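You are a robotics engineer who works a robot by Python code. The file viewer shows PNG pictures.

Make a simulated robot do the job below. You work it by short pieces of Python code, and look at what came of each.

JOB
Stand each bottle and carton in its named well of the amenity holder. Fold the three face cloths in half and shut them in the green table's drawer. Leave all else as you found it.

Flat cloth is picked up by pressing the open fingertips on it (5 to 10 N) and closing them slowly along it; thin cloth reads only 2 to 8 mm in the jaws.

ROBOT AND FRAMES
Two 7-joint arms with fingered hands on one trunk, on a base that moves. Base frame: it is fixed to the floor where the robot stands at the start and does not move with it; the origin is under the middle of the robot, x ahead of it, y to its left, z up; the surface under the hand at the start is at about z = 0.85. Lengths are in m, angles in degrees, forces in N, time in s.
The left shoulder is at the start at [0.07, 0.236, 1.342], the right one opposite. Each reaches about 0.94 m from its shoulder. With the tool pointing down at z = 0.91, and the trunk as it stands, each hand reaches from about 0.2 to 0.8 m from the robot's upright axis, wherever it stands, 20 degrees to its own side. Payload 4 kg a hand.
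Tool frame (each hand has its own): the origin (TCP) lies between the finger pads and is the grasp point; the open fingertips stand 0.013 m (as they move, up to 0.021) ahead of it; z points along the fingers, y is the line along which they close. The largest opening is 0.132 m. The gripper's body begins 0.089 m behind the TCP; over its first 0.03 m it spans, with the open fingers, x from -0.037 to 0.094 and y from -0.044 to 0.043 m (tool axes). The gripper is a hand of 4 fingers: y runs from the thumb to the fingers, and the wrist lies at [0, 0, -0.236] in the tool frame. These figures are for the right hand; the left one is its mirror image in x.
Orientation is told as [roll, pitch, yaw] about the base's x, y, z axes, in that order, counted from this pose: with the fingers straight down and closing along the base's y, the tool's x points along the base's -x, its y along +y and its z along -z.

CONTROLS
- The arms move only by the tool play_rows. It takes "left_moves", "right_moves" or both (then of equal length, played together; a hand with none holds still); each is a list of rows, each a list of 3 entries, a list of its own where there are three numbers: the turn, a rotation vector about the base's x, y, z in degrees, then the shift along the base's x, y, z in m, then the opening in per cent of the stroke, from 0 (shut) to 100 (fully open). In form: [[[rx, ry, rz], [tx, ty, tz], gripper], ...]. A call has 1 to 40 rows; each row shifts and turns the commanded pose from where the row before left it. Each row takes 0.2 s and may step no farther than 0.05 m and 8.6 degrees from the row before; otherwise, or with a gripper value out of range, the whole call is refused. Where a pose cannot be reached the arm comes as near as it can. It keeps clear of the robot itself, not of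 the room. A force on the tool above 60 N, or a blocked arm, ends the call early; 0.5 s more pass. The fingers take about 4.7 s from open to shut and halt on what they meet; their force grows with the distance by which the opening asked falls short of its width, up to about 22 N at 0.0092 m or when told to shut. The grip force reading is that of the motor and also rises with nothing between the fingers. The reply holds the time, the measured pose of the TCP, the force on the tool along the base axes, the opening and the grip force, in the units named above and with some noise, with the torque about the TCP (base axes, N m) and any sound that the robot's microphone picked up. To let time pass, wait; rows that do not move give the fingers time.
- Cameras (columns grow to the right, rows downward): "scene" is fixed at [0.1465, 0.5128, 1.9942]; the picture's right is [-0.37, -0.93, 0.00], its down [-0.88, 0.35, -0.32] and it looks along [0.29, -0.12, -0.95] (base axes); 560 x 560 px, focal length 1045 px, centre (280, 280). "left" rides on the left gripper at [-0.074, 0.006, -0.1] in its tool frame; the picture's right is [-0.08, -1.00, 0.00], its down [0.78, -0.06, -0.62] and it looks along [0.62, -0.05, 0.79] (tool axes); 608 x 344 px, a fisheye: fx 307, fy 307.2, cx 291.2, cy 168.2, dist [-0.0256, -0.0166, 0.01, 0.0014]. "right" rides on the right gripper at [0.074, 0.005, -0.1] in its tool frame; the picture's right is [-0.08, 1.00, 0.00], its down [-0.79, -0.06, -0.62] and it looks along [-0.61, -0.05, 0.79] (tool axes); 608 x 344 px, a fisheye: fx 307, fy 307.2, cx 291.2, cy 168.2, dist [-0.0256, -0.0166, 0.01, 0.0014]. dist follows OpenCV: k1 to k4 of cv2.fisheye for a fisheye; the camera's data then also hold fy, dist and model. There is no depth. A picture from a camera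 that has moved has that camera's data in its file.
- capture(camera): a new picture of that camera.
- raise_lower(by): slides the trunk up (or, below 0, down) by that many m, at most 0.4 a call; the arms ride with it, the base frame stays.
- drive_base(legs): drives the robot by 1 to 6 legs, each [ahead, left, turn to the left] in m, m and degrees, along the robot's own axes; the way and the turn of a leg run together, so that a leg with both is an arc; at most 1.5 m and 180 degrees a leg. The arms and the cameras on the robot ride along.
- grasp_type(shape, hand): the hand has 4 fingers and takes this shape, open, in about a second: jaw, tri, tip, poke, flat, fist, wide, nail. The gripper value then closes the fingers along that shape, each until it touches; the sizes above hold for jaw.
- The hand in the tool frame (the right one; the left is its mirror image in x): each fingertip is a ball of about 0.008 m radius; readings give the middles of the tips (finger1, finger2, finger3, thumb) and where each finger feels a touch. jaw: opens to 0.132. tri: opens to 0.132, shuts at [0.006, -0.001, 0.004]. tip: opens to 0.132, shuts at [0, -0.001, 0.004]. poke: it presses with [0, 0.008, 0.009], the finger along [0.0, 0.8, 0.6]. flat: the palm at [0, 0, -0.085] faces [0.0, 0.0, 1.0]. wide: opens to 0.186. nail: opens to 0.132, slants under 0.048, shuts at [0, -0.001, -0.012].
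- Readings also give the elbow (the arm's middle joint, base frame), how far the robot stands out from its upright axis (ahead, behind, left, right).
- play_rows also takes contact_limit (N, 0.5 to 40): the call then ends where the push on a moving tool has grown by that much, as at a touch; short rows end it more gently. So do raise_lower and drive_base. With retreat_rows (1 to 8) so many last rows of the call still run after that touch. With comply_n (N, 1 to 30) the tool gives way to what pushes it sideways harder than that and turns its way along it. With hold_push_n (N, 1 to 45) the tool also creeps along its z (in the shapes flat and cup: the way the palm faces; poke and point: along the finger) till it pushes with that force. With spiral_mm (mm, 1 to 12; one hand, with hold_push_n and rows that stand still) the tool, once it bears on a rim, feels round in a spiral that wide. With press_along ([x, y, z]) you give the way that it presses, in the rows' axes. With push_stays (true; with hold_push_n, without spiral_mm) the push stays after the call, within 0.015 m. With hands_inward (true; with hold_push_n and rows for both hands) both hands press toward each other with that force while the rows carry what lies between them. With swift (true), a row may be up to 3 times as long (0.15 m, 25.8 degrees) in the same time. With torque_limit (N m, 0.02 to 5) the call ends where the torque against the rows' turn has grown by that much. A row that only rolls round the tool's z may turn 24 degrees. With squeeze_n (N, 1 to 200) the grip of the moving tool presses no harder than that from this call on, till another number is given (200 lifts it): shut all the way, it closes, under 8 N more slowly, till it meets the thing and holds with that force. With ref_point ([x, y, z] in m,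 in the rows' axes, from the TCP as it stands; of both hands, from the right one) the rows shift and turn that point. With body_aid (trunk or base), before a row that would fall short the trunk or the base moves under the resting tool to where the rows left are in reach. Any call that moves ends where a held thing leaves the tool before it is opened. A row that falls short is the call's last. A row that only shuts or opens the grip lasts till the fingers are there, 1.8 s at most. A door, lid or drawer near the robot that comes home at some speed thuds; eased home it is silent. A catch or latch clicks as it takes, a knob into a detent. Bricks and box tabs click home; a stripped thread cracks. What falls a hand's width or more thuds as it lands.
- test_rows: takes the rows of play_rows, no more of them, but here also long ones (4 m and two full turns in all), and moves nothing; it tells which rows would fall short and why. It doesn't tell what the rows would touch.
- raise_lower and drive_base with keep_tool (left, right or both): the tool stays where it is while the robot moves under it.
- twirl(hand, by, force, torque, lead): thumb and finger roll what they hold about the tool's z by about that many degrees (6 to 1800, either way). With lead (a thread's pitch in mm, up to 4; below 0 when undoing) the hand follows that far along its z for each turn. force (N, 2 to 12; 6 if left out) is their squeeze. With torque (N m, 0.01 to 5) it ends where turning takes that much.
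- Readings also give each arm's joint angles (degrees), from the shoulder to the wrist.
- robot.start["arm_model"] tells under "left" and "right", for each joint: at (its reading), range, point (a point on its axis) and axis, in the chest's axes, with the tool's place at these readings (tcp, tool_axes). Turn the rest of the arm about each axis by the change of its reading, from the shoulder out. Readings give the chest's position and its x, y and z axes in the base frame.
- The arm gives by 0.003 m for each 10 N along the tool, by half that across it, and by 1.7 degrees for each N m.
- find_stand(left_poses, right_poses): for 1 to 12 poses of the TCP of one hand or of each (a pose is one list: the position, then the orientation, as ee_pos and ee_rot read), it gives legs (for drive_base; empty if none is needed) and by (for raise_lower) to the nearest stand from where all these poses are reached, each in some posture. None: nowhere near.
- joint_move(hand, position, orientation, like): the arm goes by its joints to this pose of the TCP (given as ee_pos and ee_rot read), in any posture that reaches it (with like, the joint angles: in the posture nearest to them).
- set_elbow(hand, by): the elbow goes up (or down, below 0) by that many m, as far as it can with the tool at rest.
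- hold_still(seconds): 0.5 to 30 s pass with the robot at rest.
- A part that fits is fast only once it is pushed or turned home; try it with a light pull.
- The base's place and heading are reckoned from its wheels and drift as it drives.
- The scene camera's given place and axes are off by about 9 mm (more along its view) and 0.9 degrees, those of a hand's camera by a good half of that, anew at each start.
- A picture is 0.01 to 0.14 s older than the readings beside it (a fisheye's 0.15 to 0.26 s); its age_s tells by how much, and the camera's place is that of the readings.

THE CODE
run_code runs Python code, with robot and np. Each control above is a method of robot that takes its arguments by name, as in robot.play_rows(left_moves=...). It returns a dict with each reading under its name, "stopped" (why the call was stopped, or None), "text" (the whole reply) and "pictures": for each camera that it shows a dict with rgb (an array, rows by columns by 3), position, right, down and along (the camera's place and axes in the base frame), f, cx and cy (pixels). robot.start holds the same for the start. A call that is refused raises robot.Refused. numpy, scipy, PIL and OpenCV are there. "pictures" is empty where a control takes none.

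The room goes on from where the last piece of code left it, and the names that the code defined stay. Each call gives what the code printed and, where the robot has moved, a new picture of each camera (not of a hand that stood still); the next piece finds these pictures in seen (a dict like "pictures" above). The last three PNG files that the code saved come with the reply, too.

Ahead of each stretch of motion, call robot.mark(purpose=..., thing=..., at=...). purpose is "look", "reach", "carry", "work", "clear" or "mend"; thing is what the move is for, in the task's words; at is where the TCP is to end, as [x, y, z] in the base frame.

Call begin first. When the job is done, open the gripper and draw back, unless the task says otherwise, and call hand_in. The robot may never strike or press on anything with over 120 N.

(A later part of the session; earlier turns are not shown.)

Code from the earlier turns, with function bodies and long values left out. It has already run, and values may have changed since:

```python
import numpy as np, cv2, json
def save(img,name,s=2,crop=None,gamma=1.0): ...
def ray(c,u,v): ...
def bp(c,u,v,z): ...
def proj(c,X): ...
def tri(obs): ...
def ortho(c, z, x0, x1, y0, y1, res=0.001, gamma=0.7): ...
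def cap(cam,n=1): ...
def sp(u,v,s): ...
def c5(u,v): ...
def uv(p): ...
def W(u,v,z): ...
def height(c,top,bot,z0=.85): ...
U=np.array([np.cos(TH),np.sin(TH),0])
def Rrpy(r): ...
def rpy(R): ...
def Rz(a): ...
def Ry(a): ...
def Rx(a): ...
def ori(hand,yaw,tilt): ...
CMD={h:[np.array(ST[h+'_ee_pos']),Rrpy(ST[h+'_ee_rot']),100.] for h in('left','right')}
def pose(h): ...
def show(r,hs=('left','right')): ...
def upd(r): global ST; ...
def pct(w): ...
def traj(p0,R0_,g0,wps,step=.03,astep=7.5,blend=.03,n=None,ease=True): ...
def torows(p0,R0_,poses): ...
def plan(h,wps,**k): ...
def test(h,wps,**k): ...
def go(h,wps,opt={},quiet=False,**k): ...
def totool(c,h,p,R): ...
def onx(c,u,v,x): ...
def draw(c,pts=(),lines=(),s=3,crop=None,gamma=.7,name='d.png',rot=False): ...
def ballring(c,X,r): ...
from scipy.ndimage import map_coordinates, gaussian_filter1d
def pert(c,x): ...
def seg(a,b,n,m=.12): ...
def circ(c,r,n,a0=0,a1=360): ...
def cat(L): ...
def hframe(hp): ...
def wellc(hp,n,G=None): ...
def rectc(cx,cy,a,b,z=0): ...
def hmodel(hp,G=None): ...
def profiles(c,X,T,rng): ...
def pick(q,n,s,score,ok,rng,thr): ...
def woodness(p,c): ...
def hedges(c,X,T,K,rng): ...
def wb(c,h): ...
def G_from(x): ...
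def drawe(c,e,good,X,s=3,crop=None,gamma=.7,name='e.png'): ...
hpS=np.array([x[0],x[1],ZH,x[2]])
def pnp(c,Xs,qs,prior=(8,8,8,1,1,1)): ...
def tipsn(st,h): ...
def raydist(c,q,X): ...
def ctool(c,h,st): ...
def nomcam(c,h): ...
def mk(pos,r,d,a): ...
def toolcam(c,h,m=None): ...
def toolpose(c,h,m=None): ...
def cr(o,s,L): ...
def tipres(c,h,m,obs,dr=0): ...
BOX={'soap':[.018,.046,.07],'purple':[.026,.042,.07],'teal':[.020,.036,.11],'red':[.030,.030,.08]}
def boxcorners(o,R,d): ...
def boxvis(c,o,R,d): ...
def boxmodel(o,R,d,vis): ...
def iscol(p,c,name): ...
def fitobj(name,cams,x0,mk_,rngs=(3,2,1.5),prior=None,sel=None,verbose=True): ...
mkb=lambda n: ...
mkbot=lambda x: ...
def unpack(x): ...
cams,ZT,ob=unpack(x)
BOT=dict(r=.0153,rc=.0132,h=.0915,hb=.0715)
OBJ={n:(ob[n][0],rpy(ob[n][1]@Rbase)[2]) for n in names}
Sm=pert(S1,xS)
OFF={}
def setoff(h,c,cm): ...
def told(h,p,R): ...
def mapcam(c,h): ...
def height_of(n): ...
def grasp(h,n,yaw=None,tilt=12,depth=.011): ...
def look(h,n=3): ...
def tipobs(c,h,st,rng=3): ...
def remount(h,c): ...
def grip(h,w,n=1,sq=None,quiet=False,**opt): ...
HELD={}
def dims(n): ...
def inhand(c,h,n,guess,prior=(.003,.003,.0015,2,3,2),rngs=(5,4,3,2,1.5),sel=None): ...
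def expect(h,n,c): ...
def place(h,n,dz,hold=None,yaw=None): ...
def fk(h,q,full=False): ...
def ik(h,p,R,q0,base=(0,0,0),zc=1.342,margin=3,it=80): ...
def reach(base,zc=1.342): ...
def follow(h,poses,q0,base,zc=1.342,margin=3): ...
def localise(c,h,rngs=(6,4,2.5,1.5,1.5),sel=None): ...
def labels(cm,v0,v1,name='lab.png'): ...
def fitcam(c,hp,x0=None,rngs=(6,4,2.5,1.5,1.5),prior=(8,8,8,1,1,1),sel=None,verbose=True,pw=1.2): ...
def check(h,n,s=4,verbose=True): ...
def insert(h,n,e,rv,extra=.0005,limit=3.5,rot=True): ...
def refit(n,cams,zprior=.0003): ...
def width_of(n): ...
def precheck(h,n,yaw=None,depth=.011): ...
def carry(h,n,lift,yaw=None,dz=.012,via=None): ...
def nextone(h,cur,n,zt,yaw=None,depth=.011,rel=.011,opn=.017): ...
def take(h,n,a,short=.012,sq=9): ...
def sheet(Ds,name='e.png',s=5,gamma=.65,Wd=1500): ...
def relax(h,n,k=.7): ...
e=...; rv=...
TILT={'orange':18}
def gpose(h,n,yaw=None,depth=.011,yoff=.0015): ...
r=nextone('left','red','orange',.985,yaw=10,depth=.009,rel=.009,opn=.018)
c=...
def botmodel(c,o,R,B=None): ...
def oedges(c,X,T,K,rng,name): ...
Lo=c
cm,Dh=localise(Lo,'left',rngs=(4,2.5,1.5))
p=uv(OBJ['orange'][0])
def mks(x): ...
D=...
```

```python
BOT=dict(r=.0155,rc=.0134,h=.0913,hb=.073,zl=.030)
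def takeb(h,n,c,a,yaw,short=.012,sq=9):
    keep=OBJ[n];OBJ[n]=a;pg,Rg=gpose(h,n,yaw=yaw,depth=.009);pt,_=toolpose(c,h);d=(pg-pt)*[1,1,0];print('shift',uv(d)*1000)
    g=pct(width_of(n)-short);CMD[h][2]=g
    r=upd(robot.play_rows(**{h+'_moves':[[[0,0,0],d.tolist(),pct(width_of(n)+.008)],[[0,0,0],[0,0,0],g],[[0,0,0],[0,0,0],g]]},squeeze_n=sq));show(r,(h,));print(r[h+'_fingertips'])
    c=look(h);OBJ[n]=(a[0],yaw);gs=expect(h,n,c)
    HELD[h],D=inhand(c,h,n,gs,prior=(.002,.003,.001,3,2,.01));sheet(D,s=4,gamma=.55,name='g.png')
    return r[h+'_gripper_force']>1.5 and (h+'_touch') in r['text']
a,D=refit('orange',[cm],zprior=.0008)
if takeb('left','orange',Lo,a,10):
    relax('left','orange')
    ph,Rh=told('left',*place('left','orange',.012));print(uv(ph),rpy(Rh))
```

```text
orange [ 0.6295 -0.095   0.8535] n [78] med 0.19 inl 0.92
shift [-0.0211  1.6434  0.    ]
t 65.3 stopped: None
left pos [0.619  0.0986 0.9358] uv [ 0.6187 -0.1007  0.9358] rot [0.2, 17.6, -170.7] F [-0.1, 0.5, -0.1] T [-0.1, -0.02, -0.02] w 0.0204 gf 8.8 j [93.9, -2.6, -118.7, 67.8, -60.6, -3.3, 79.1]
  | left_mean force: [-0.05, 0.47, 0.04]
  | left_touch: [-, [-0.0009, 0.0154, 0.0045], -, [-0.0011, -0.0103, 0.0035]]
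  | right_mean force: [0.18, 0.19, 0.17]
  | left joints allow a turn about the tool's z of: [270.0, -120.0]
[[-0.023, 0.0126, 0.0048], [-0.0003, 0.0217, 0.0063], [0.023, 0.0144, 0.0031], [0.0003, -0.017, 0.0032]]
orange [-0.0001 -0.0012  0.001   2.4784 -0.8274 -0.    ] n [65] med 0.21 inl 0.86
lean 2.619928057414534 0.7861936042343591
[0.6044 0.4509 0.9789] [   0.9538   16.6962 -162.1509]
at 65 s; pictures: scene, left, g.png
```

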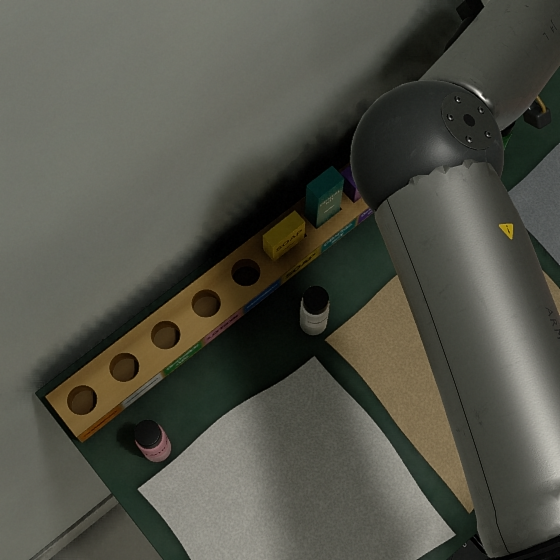

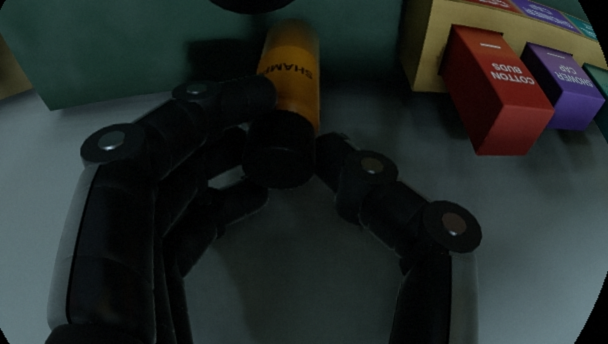

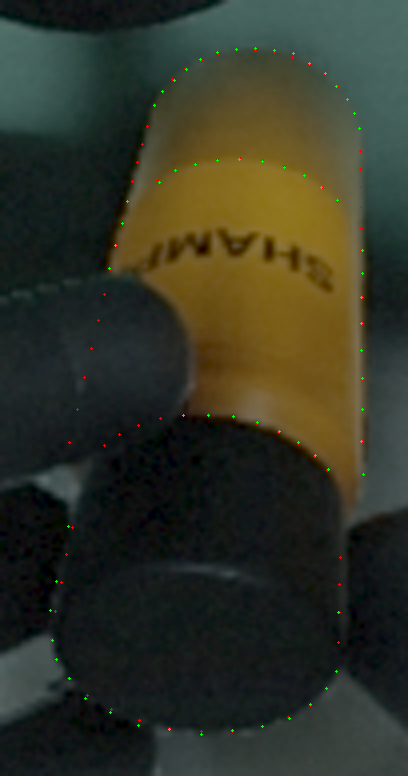

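```python
HIST=[(.485,.435,4.7,15.5,5.5),(.533,.311,6.1,14.3,4.2),(.606,.159,8.0,11.0,3.4),(.603,.107,8.1,10.1,4.3),(.603,-.007,9.1,8.9,4.2),(.618,-.10,10.4,7.8,3.8)]
def predoff(p):
    q=uv(p);H=np.array(HIST);w=1/(.06+np.hypot(H[:,0]-q[0],H[:,1]-q[1]))**1.5
    A=np.c_[np.ones(len(H)),H[:,1]-q[1]];co=np.linalg.lstsq(A*w[:,None],H[:,2:]*w[:,None],rcond=None)[0][0]
    OFF['left']=(W(*co)*1e-3,OFF['left'][1])
def remember():
    q=uv(pose('left')[0]);HIST.append((q[0],q[1],*(uv(OFF['left'][0])*1000)))
predoff(wellc(hpS,'orange'))
r=carry('left','orange',.135)
if r: print('elbow',uv(r['left_elbow']));c,e,rv=check('left','orange');remember()
```

```text
t 71.7 stopped: None
left pos [0.4411 0.6128 0.9772] uv [0.6112 0.4433 0.9772] rot [0.9, 16.5, -162.3] F [0.0, 0.1, -0.4] T [-0.02, 0.02, 0.0] w 0.0204 gf 9.1 j [110.9, 81.5, -124.9, 106.4, -61.8, -10.6, 36.9]
  | left_touch: [-, [-0.0015, 0.0151, 0.0053], -, [-0.0008, -0.0096, 0.0027]]
  | left joints allow a turn about the tool's z of: [210.0, -130.0]
elbow [0.2972 0.6084 1.3529]
cam [-0.66 -1.76  1.47  0.02  0.1   0.02  0.02] n 158 inl 158 med 0.08
left told [0.6109 0.4433 0.9778] map-told [ 4.694  15.4747  3.0527] [ 0.3509 -0.4323  0.5967]
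orange [-0.0002  0.0006  0.0001  0.8581 -0.0761 -0.0138] n [58] med 0.27 inl 0.84
bottom-well mm [ 0.3  1.9 10.2] turn [ 0.2 -0.9]
at 72 s; pictures: scene, left, e.png
```

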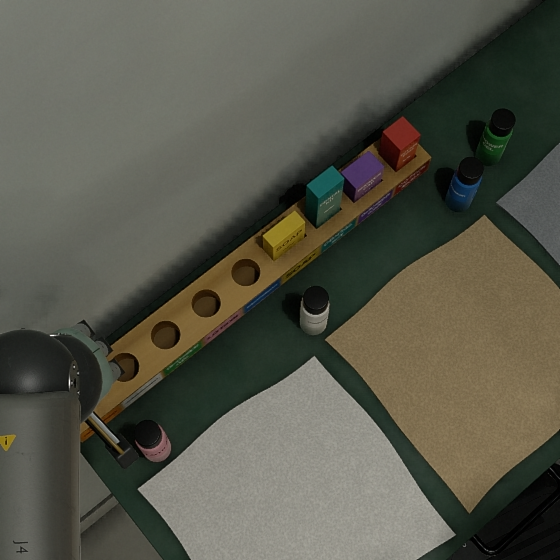

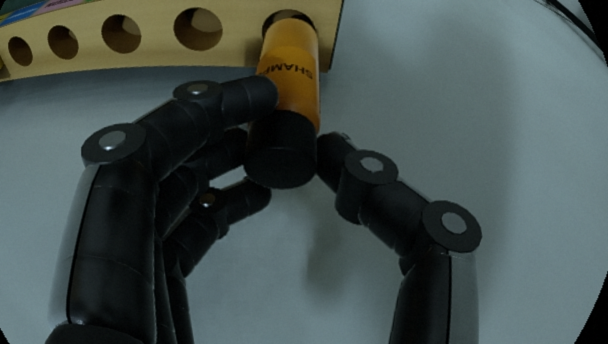

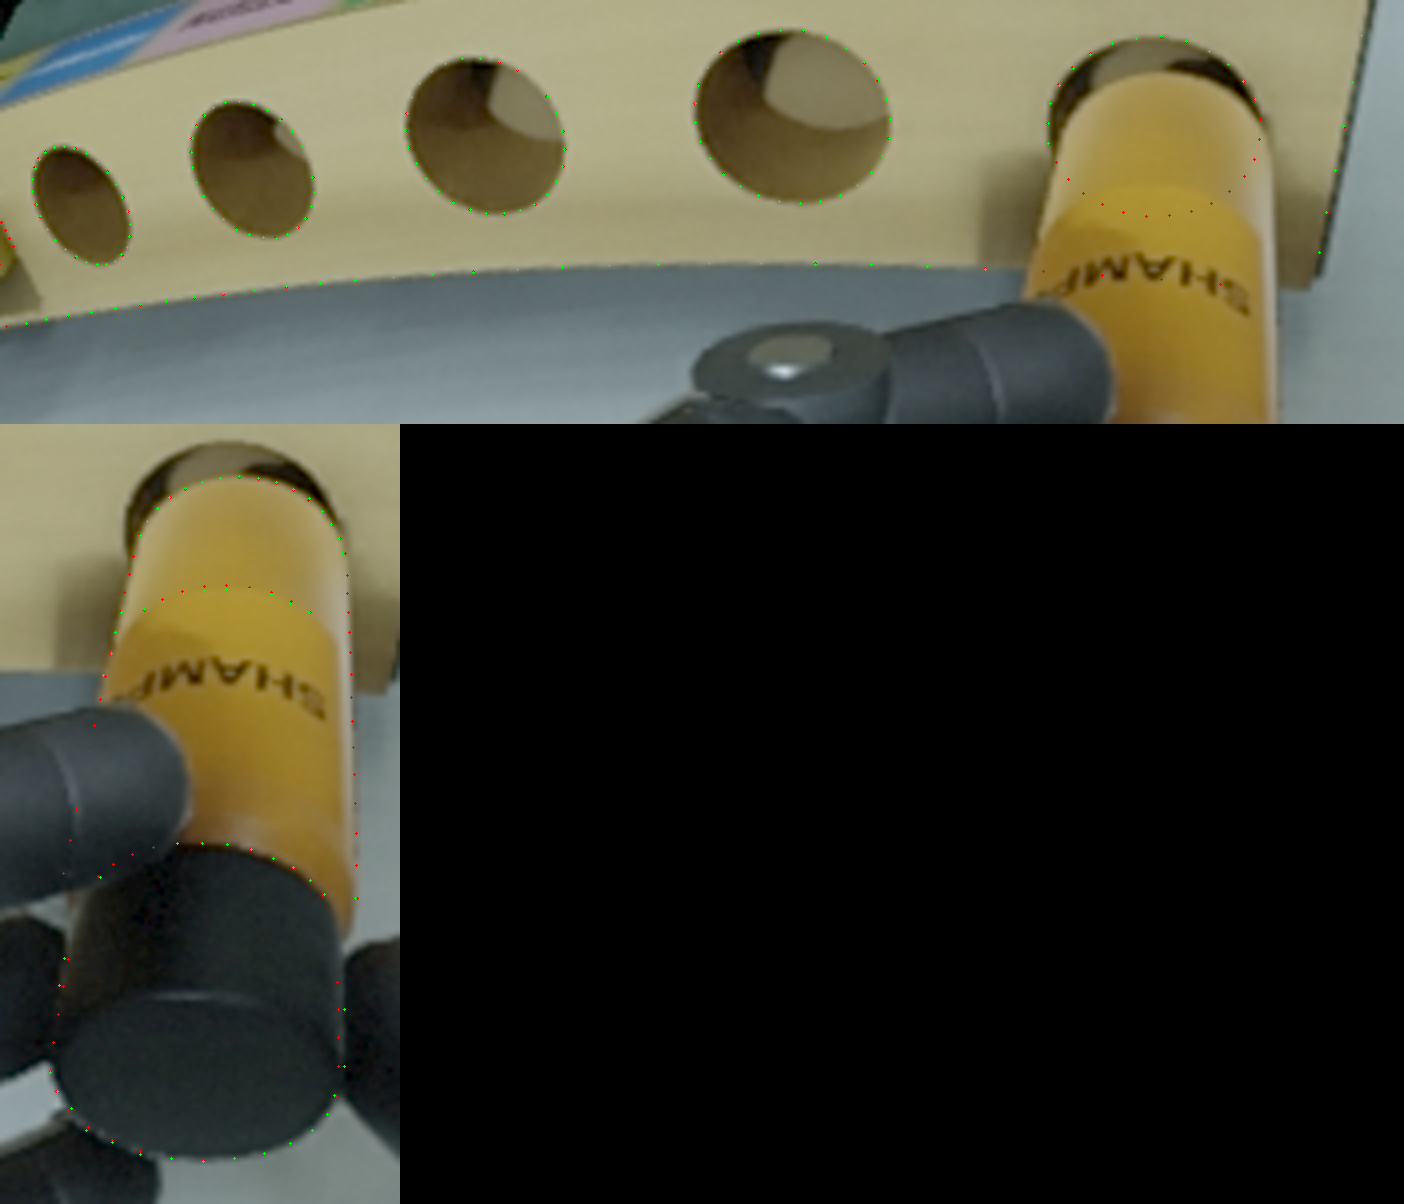

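```python
r=insert('left','orange',e,rv,extra=-.0005)
c=look('left');save(c,'r.png',4,crop=(130,0,480,200),gamma=.5)
```

```text
t 74.2 stopped: stopped in row 9 (left hand): the force on the tool changed by as much as was asked; the commanded pose now lies on the row's line, as far along as the tool got
left pos [0.4408 0.6118 0.9431] uv [0.6106 0.4425 0.9431] rot [2.0, 16.8, -162.0] F [0.1, 0.2, 1.4] T [-0.03, 0.01, -0.01] w 0.0206 gf 9.4 j [104.4, 81.1, -124.0, 104.8, -55.4, -11.3, 35.2]
  | left_touch: [-, [-0.0008, 0.0162, 0.0051], -, [-0.001, -0.0101, 0.0033]]
  | left joints allow a turn about the tool's z of: [210.0, -130.0]
  | stopped in row 9 (left hand): the force on the tool changed by as much as was asked; the commanded pose now lies on the row's line, as far along as the tool got
went down 34.1 of 35.7 mm
at 74 s; pictures: scene, left, r.png
```

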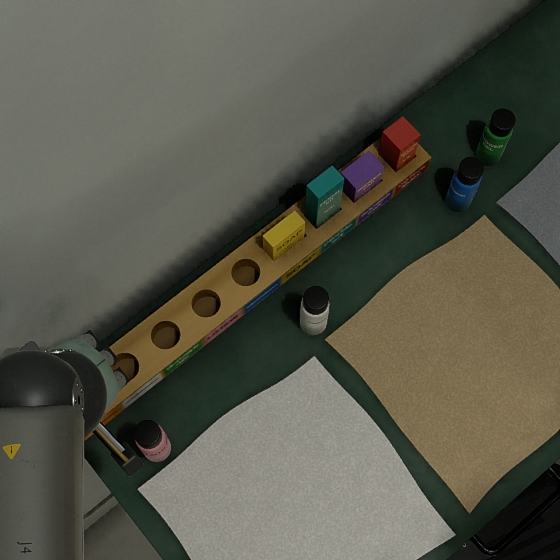

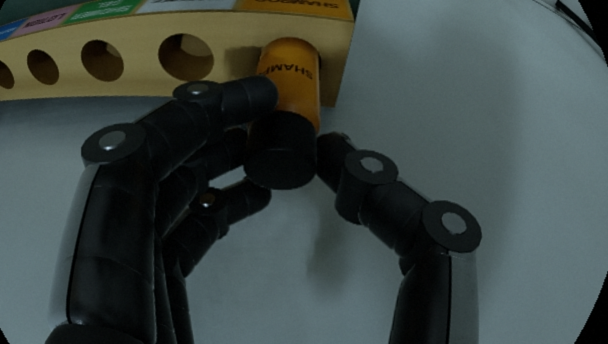

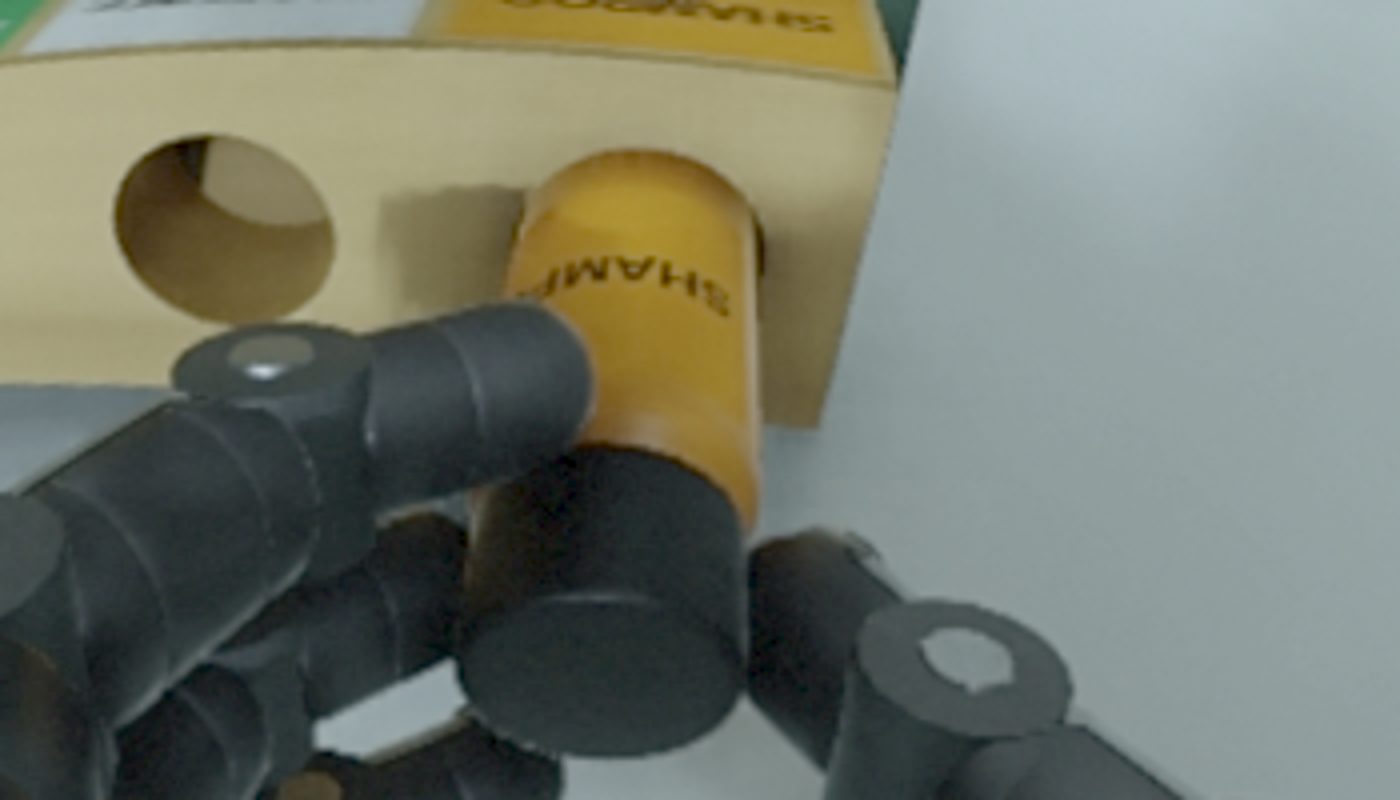

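```python
YAW=18.3
predoff(OBJ['white'][0])
r=nextone('left','orange','white',.992,yaw=YAW,depth=.009,rel=.010,opn=.018)
if r: c,a=precheck('left','white')
```

```text
t 79.5 stopped: None
left pos [0.4346 0.3456 0.9362] uv [0.5211 0.1917 0.9362] rot [0.1, 11.4, -162.1] F [0.0, 0.3, 0.1] T [-0.05, 0.0, -0.01] w 0.0456 gf 0.0 j [96.1, 46.0, -116.5, 119.7, -67.6, -18.6, 85.9]
  | left joints allow a turn about the tool's z of: [260.0, -90.0]
elbow [0.445  0.4544 1.3529]
white [0.5304 0.2047 0.8527] n [87] med 0.19 inl 0.9
seen-minus-map mm [1.5945 3.4828 0.    ] 0.0
at 80 s; pictures: scene, left, e.png
```

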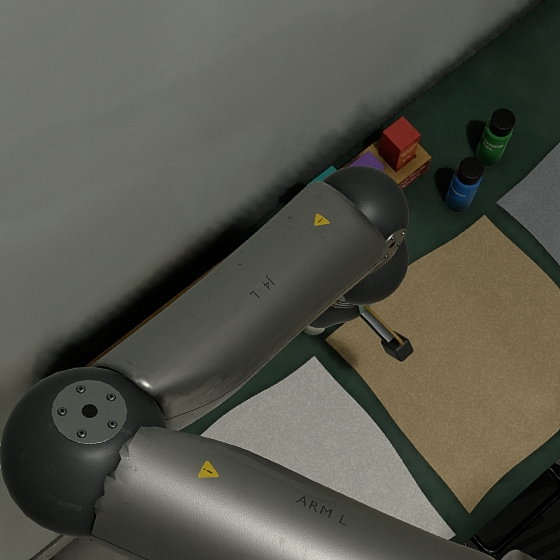

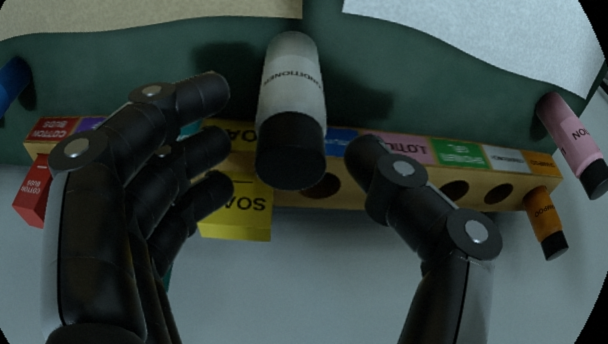

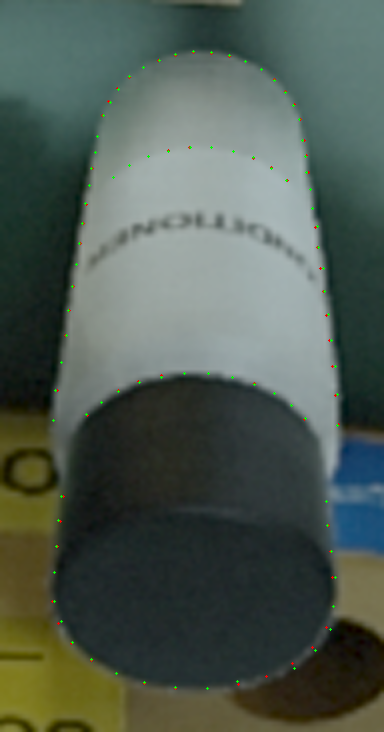

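```python
def note_seen(n,a):
    q=uv(pose('left')[0]);o=uv(OFF['left'][0]-(a[0]-OBJ[n][0]))*1000;HIST.append((q[0],q[1],*o))
note_seen('white',a)
if takeb('left','white',c,a,YAW):
    relax('left','white',.45);predoff(wellc(hpS,'white'))
    r=carry('left','white',.07)
    if r: c,e,rv=check('left','white');remember()
```

```text
shift [ 1.5481  2.8414 -0.    ]
t 81.2 stopped: None
left pos [0.4356 0.3483 0.9363] uv [0.5229 0.1939 0.9363] rot [0.1, 11.5, -162.1] F [0.2, 0.0, 0.0] T [-0.03, 0.02, 0.0] w 0.0202 gf 8.9 j [96.2, 46.4, -116.6, 119.5, -67.5, -18.5, 85.3]
  | left_mean force: [0.12, 0.14, -0.13]
  | left_touch: [-, [-0.0011, 0.0152, 0.0059], -, [-0.002, -0.0107, 0.003]]
  | right_mean force: [0.03, 0.24, 0.28]
  | left joints allow a turn about the tool's z of: [260.0, -90.0]
[[-0.0229, 0.0137, 0.0036], [0.0002, 0.0214, 0.0059], [0.0228, 0.0129, 0.004], [0.0001, -0.0179, 0.0034]]
white [-0.001  -0.0007  0.0017  1.4793 -1.402  -0.    ] n [74] med 0.16 inl 0.85
lean 1.4871787142046646 0.8181763976376559
t 83.9 stopped: None
left pos [0.4583 0.5597 0.9784] uv [0.6109 0.3875 0.9784] rot [1.0, 10.1, -162.2] F [-0.3, 0.6, -0.7] T [-0.1, -0.03, -0.02] w 0.0174 gf 8.1 j [105.3, 71.5, -118.4, 104.3, -67.5, -5.5, 46.0]
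  | left_touch: [-, [-0.0007, 0.0159, 0.0063], -, [-0.0024, -0.0116, 0.0028]]
  | left joints allow a turn about the tool's z of: [220.0, -120.0]
cam [ 0.5   0.57 -0.08  0.02 -0.05  0.01 -0.02] n 156 inl 150 med 0.11
left told [0.6104 0.3873 0.9788] map-told [ 5.3703 15.2595  3.9617] [ 0.3245 -0.425   0.5536]
white [ 0.0008  0.001  -0.0018 -0.1777 -0.2379  0.0038] n [76] med 0.26 inl 0.78
bottom-well mm [ 1.   2.3 10.7] turn [-0.3  0.3]
at 84 s; pictures: scene, left, g.png, e.png
```

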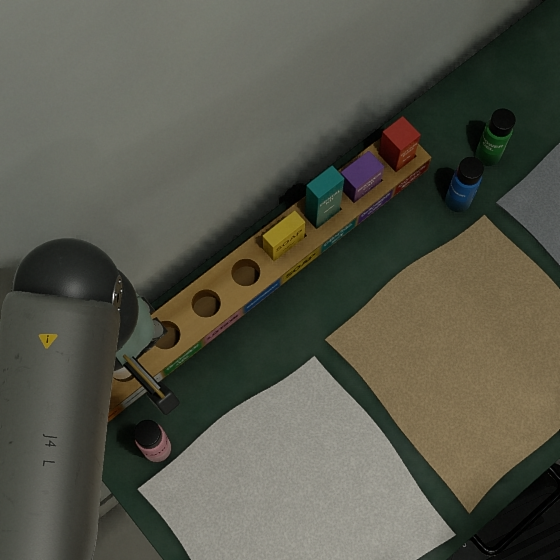

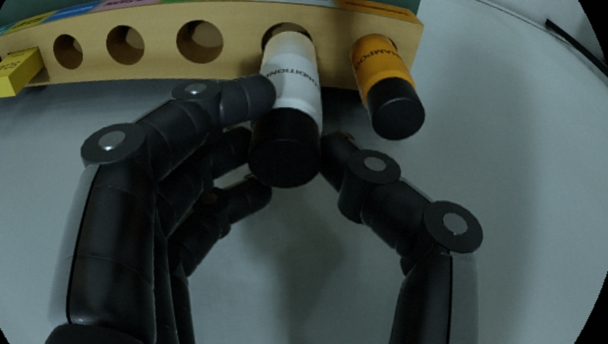

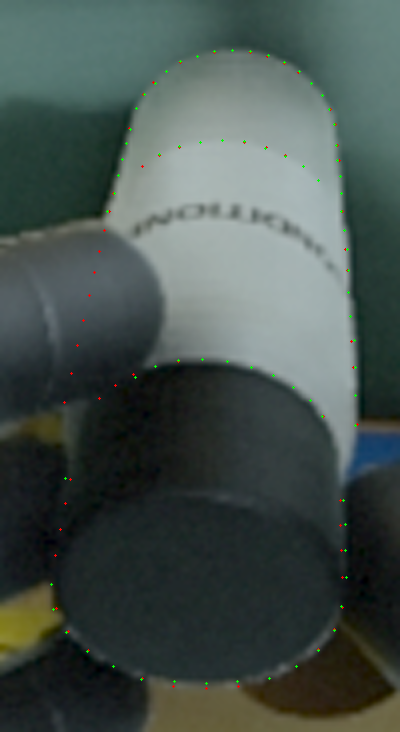

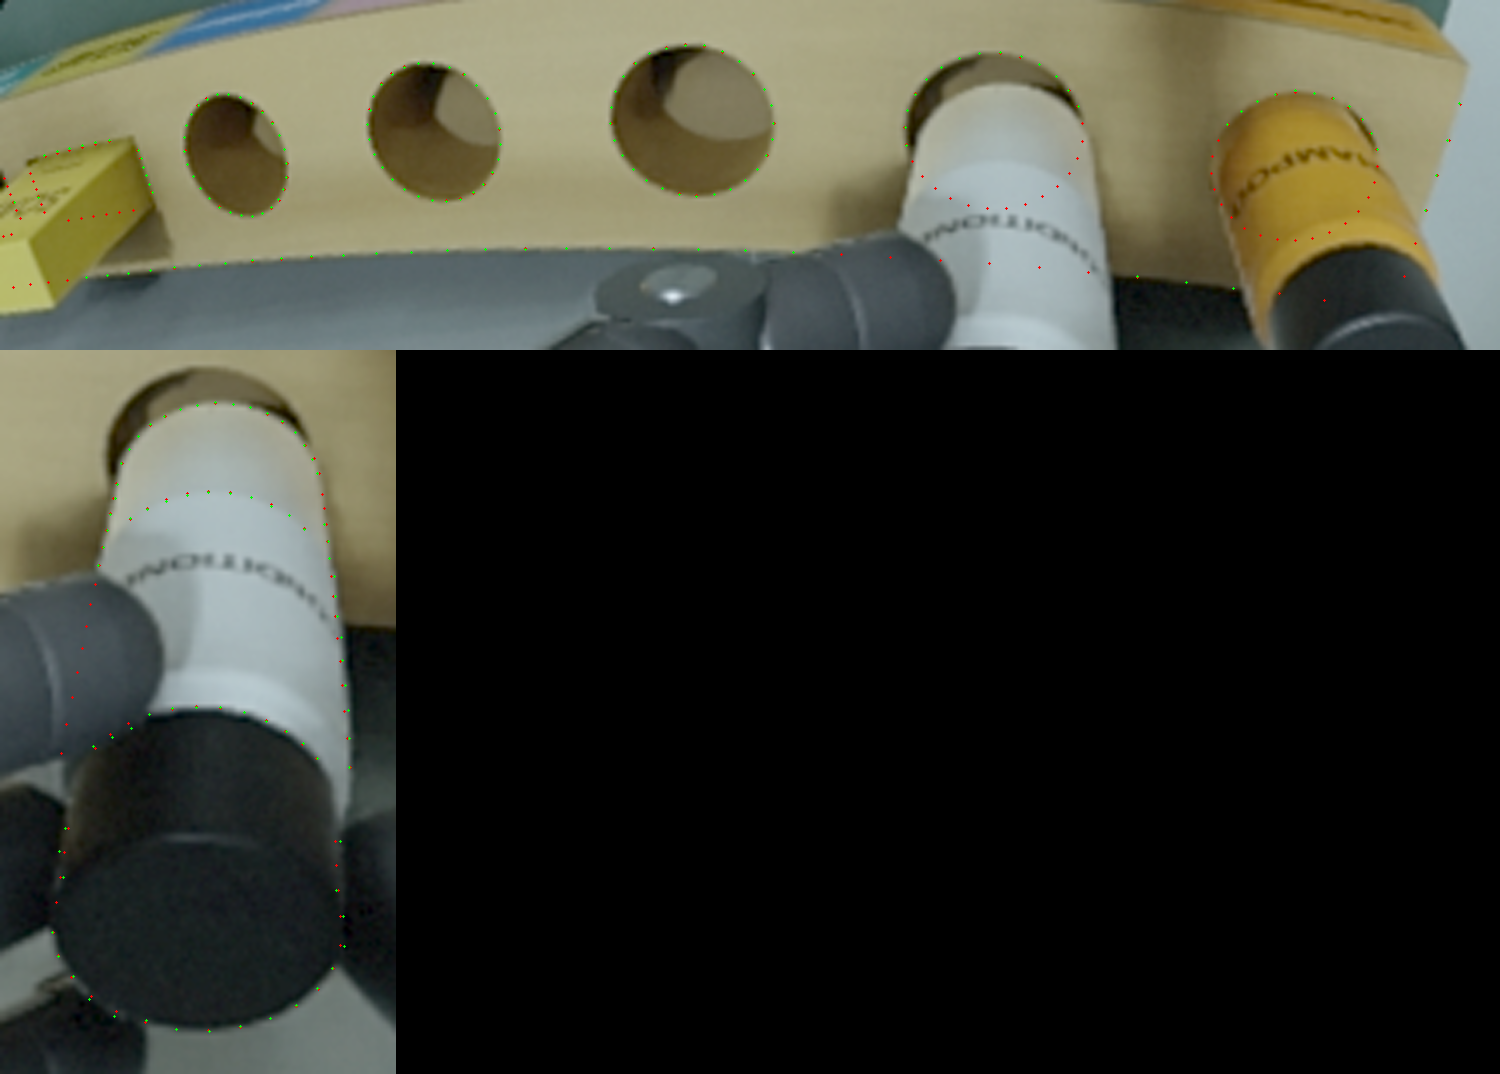

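```python
r=insert('left','white',e-[.2,0,0],rv,extra=-.0008,rot=False)
c=look('left');save(c,'r.png',4,crop=(130,0,480,200),gamma=.5)
```

```text
t 86.5 stopped: stopped in row 9 (left hand): the force on the tool changed by as much as was asked; the commanded pose now lies on the row's line, as far along as the tool got
left pos [0.4583 0.5568 0.9449] uv [0.61   0.3847 0.9449] rot [1.0, 10.0, -162.2] F [0.2, 0.4, -0.3] T [-0.04, 0.03, 0.0] w 0.0168 gf 5.3 j [100.6, 70.1, -119.0, 102.7, -62.8, -7.2, 45.6]
  | left_touch: [-, [-0.001, 0.0142, 0.0059], -, [-0.0017, -0.012, 0.0037]]
  | left joints allow a turn about the tool's z of: [220.0, -130.0]
  | stopped in row 9 (left hand): the force on the tool changed by as much as was asked; the commanded pose now lies on the row's line, as far along as the tool got
went down 33.5 of 35.9 mm
at 87 s; pictures: scene, left, r.png
```

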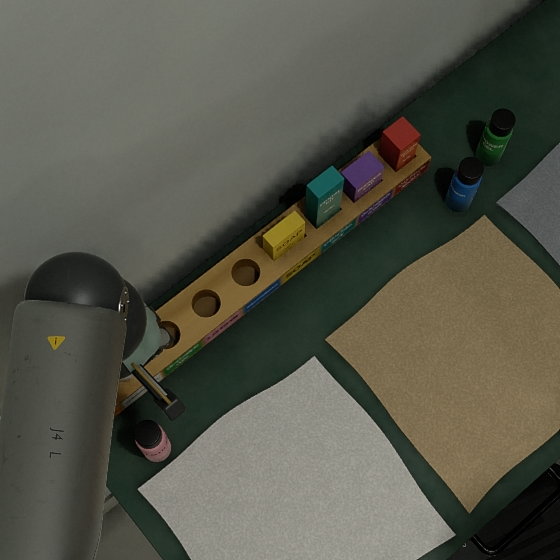

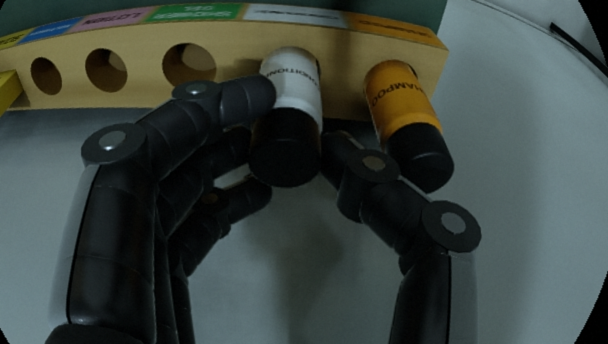

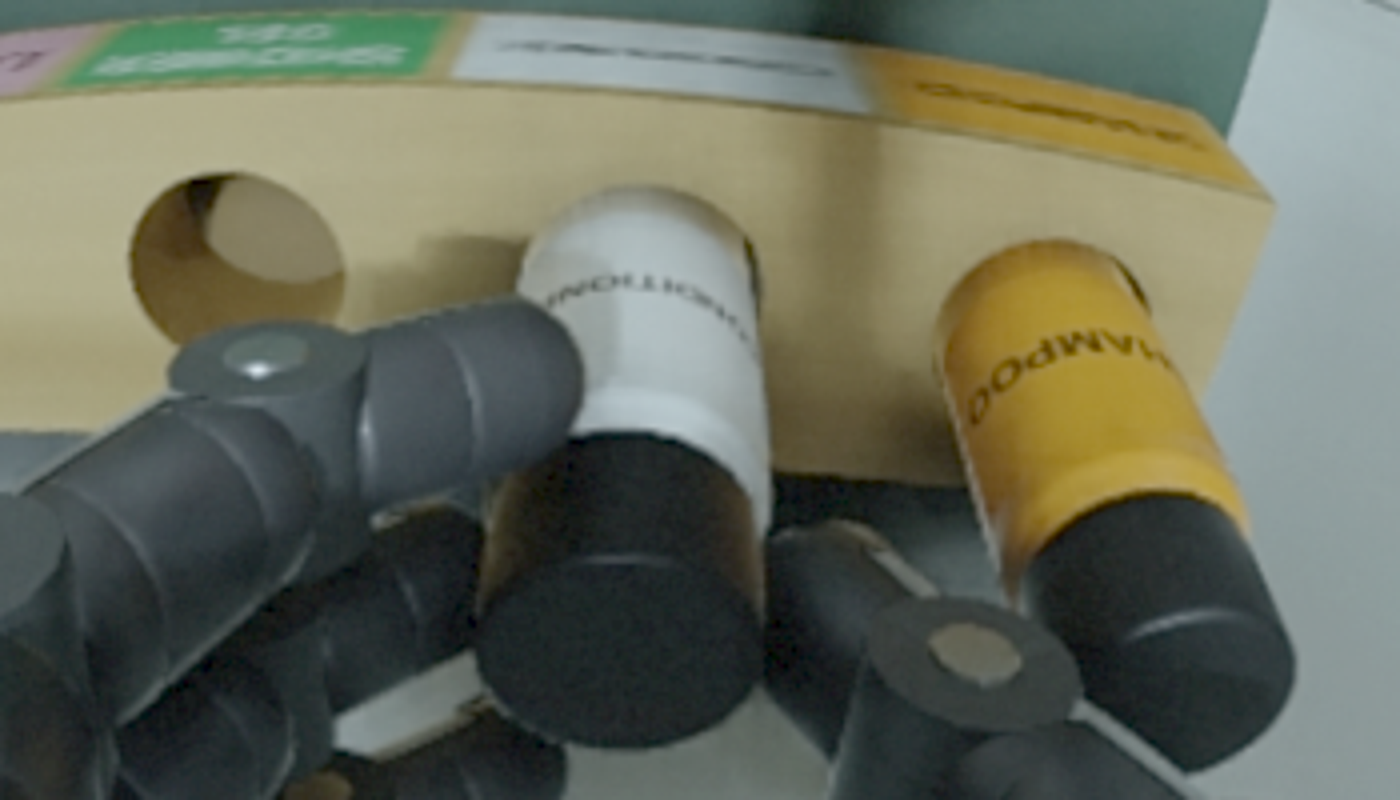

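```python
DEP=.025
predoff(OBJ['green'][0])
r=nextone('left','white','green',1.008,yaw=YAW,depth=.009,rel=.009,opn=.018)
if r: c,a=precheck('left','green')
```

```text
t 93.0 stopped: None
left pos [0.5456 0.0728 0.9356] uv [ 0.5409 -0.1022  0.9356] rot [0.4, 11.4, -162.3] F [0.2, 0.5, 0.2] T [-0.08, 0.04, -0.01] w 0.0454 gf 0.1 j [94.6, -3.3, -115.3, 76.5, -66.6, -1.3, 95.5]
  | left joints allow a turn about the tool's z of: [290.0, -80.0]
elbow [0.4529 0.1631 1.3531]
green [ 0.5548 -0.093   0.8534] n [82] med 0.35 inl 0.74
seen-minus-map mm [1.5554 2.1848 0.    ] 0.0
at 93 s; pictures: scene, left, e.png
```

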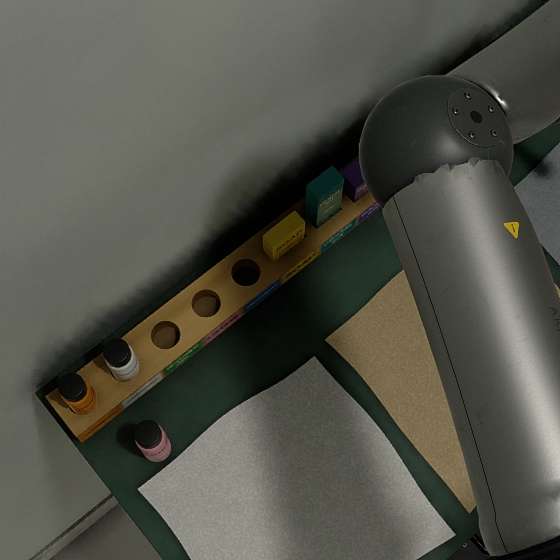

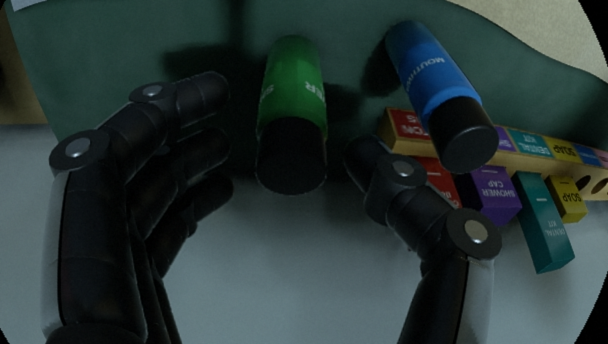

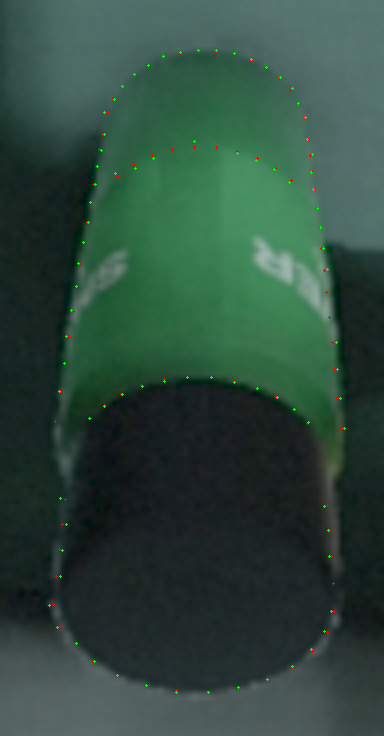

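```python
def takeb(h,n,c,a,yaw,short=.012,sq=9,ub=-.0013):
    keep=OBJ[n];OBJ[n]=a;pg,Rg=gpose(h,n,yaw=yaw,depth=.009);pt,_=toolpose(c,h);d=(pg-pt)*[1,1,0]+U*ub;print('shift',uv(d)*1000)
    g=pct(width_of(n)-short);CMD[h][2]=g
    r=upd(robot.play_rows(**{h+'_moves':[[[0,0,0],d.tolist(),pct(width_of(n)+.008)],[[0,0,0],[0,0,0],g],[[0,0,0],[0,0,0],g]]},squeeze_n=sq));show(r,(h,));print(r[h+'_fingertips'])
    c=look(h);OBJ[n]=(a[0],yaw);gs=expect(h,n,c)
    HELD[h],D=inhand(c,h,n,gs,prior=(.001,.003,.0003,3,2,.01));sheet(D,s=4,gamma=.55,name='g.png')
    return r[h+'_gripper_force']>1.5 and (h+'_touch') in r['text']
note_seen('green',a)
if takeb('left','green',c,a,YAW):
    relax('left','green',.3);predoff(wellc(hpS,'green'))
    r=carry('left','green',.135)
    if r: c,e,rv=check('left','green');remember()
```

```text
shift [1.8406 3.1135 0.    ]
t 94.6 stopped: None
left pos [0.5466 0.0766 0.9361] uv [ 0.543  -0.0989  0.9361] rot [0.5, 11.4, -162.3] F [0.2, 0.3, 0.8] T [-0.03, 0.01, -0.01] w 0.0212 gf 9.1 j [94.6, -2.7, -115.3, 76.9, -66.5, -1.5, 95.2]
  | left_mean force: [0.15, 0.23, 0.14]
  | left_touch: [-, [-0.0003, 0.0164, 0.005], -, [-0.0007, -0.011, 0.0031]]
  | right_mean force: [0.1, 0.16, 0.22]
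  | left joints allow a turn about the tool's z of: [290.0, -80.0]
[[-0.0235, 0.0148, 0.0038], [-0.0001, 0.0212, 0.006], [0.0236, 0.0136, 0.0038], [-0.0006, -0.0174, 0.0031]]
green [ 0.0003 -0.0009  0.0002  2.3879 -1.3293  0.    ] n [68] med 0.28 inl 0.79
lean 2.7823642097458965 1.9478862512361228
t 100.3 stopped: None
left pos [0.4735 0.5043 0.9793] uv [0.6079 0.3301 0.9793] rot [1.8, 10.4, -161.8] F [0.4, 0.4, -0.8] T [-0.06, 0.07, -0.01] w 0.0174 gf 6.8 j [107.9, 64.4, -122.8, 107.4, -64.6, -5.3, 56.0]
  | left_touch: [-, [0.0, 0.0149, 0.0062], -, [0.0007, -0.0107, 0.0041]]
  | left joints allow a turn about the tool's z of: [230.0, -120.0]
cam [ 0.84  0.29  0.51 -0.02 -0.03  0.02 -0.05] n 131 inl 127 med 0.11
left told [0.6077 0.3301 0.9795] map-told [ 6.248  15.057   3.8295] [ 0.3301 -0.445   0.5223]
green [-0.0005  0.0009 -0.0004 -2.0763 -0.0167 -0.0059] n [61] med 0.2 inl 0.82
bottom-well mm [ 0.6 -1.4 11.4] turn [-0.3  1.9]
at 100 s; pictures: scene, left, g.png, e.png
```

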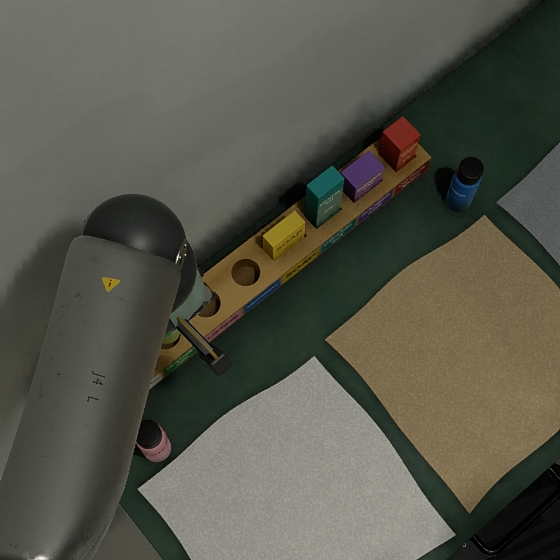

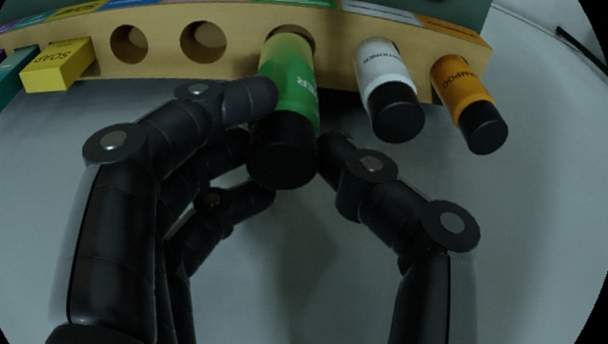

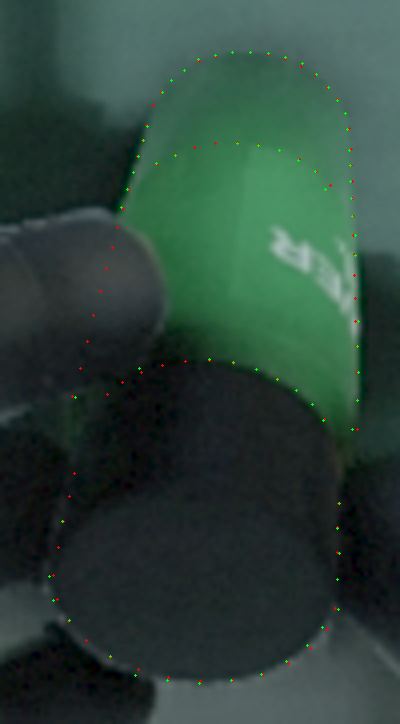

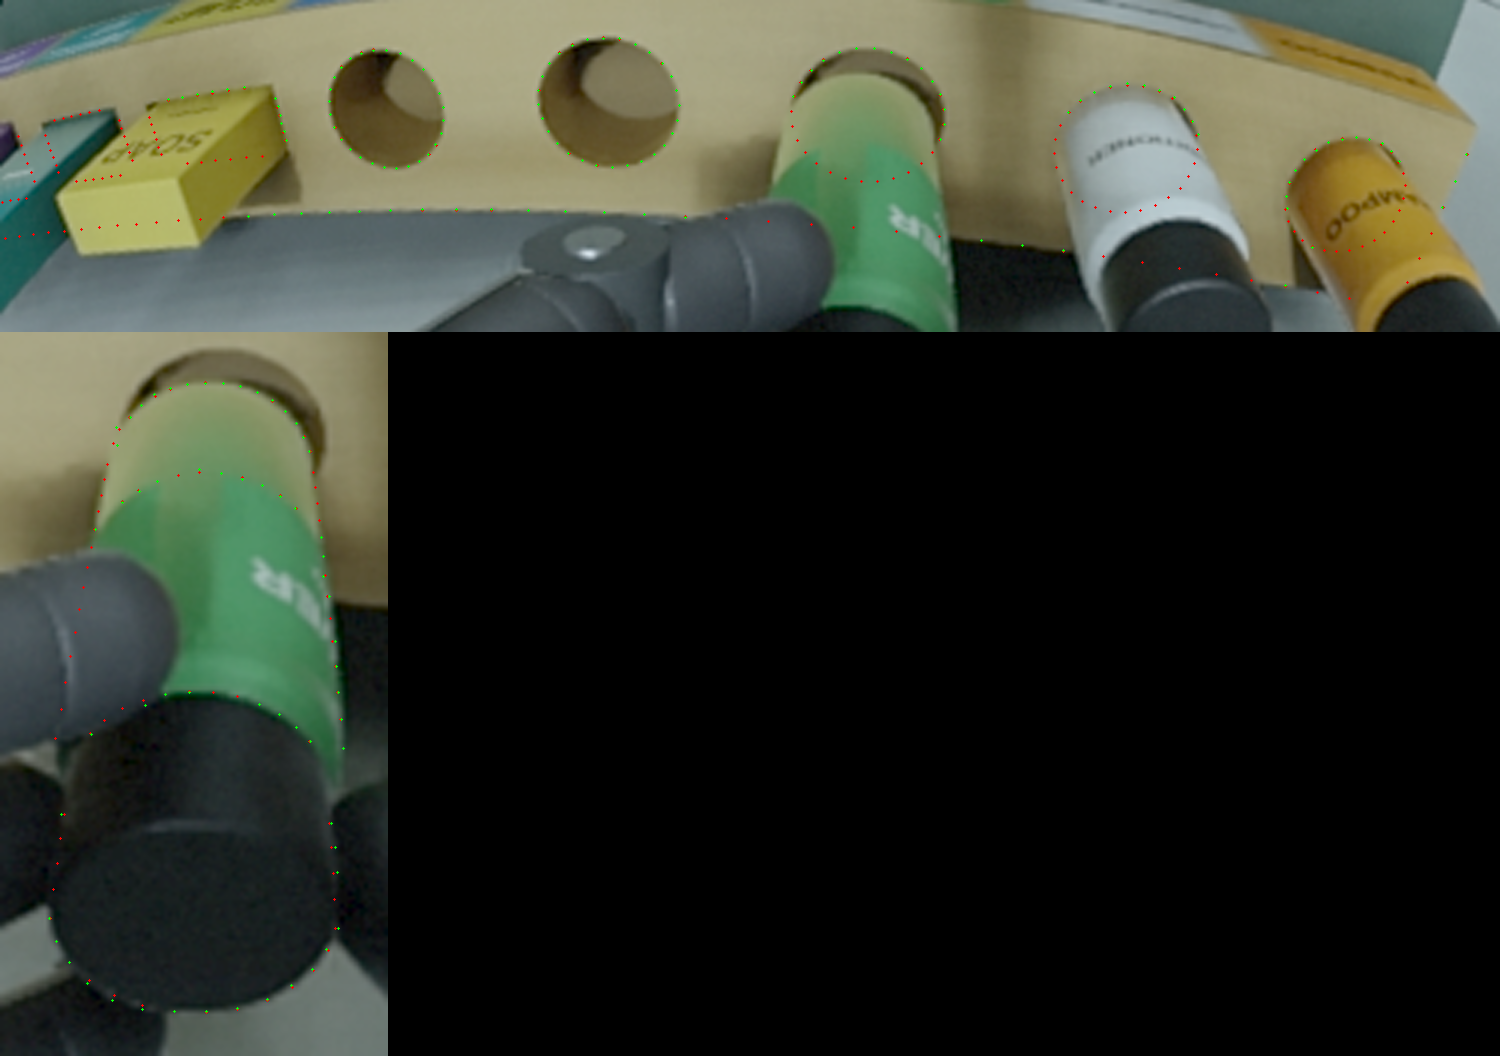

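```python
r=insert('left','green',e,rv,extra=-.0003)
c=look('left');save(c,'r.png',4,crop=(130,0,480,200),gamma=.5)
```

```text
t 103.0 stopped: stopped in row 9 (left hand): the force on the tool changed by as much as was asked; the commanded pose now lies on the row's line, as far along as the tool got
left pos [0.4742 0.503  0.9448] uv [0.6082 0.3287 0.9448] rot [0.1, 9.8, -162.1] F [0.3, 0.5, 0.7] T [-0.05, 0.05, 0.0] w 0.0174 gf 6.7 j [103.2, 61.6, -123.4, 104.9, -61.8, -7.6, 56.0]
  | left_touch: [-, [-0.0002, 0.0153, 0.0054], -, [-0.0001, -0.0117, 0.0034]]
  | left joints allow a turn about the tool's z of: [230.0, -120.0]
  | stopped in row 9 (left hand): the force on the tool changed by as much as was asked; the commanded pose now lies on the row's line, as far along as the tool got
went down 34.5 of 36.1 mm
at 103 s; pictures: scene, left, r.png
```

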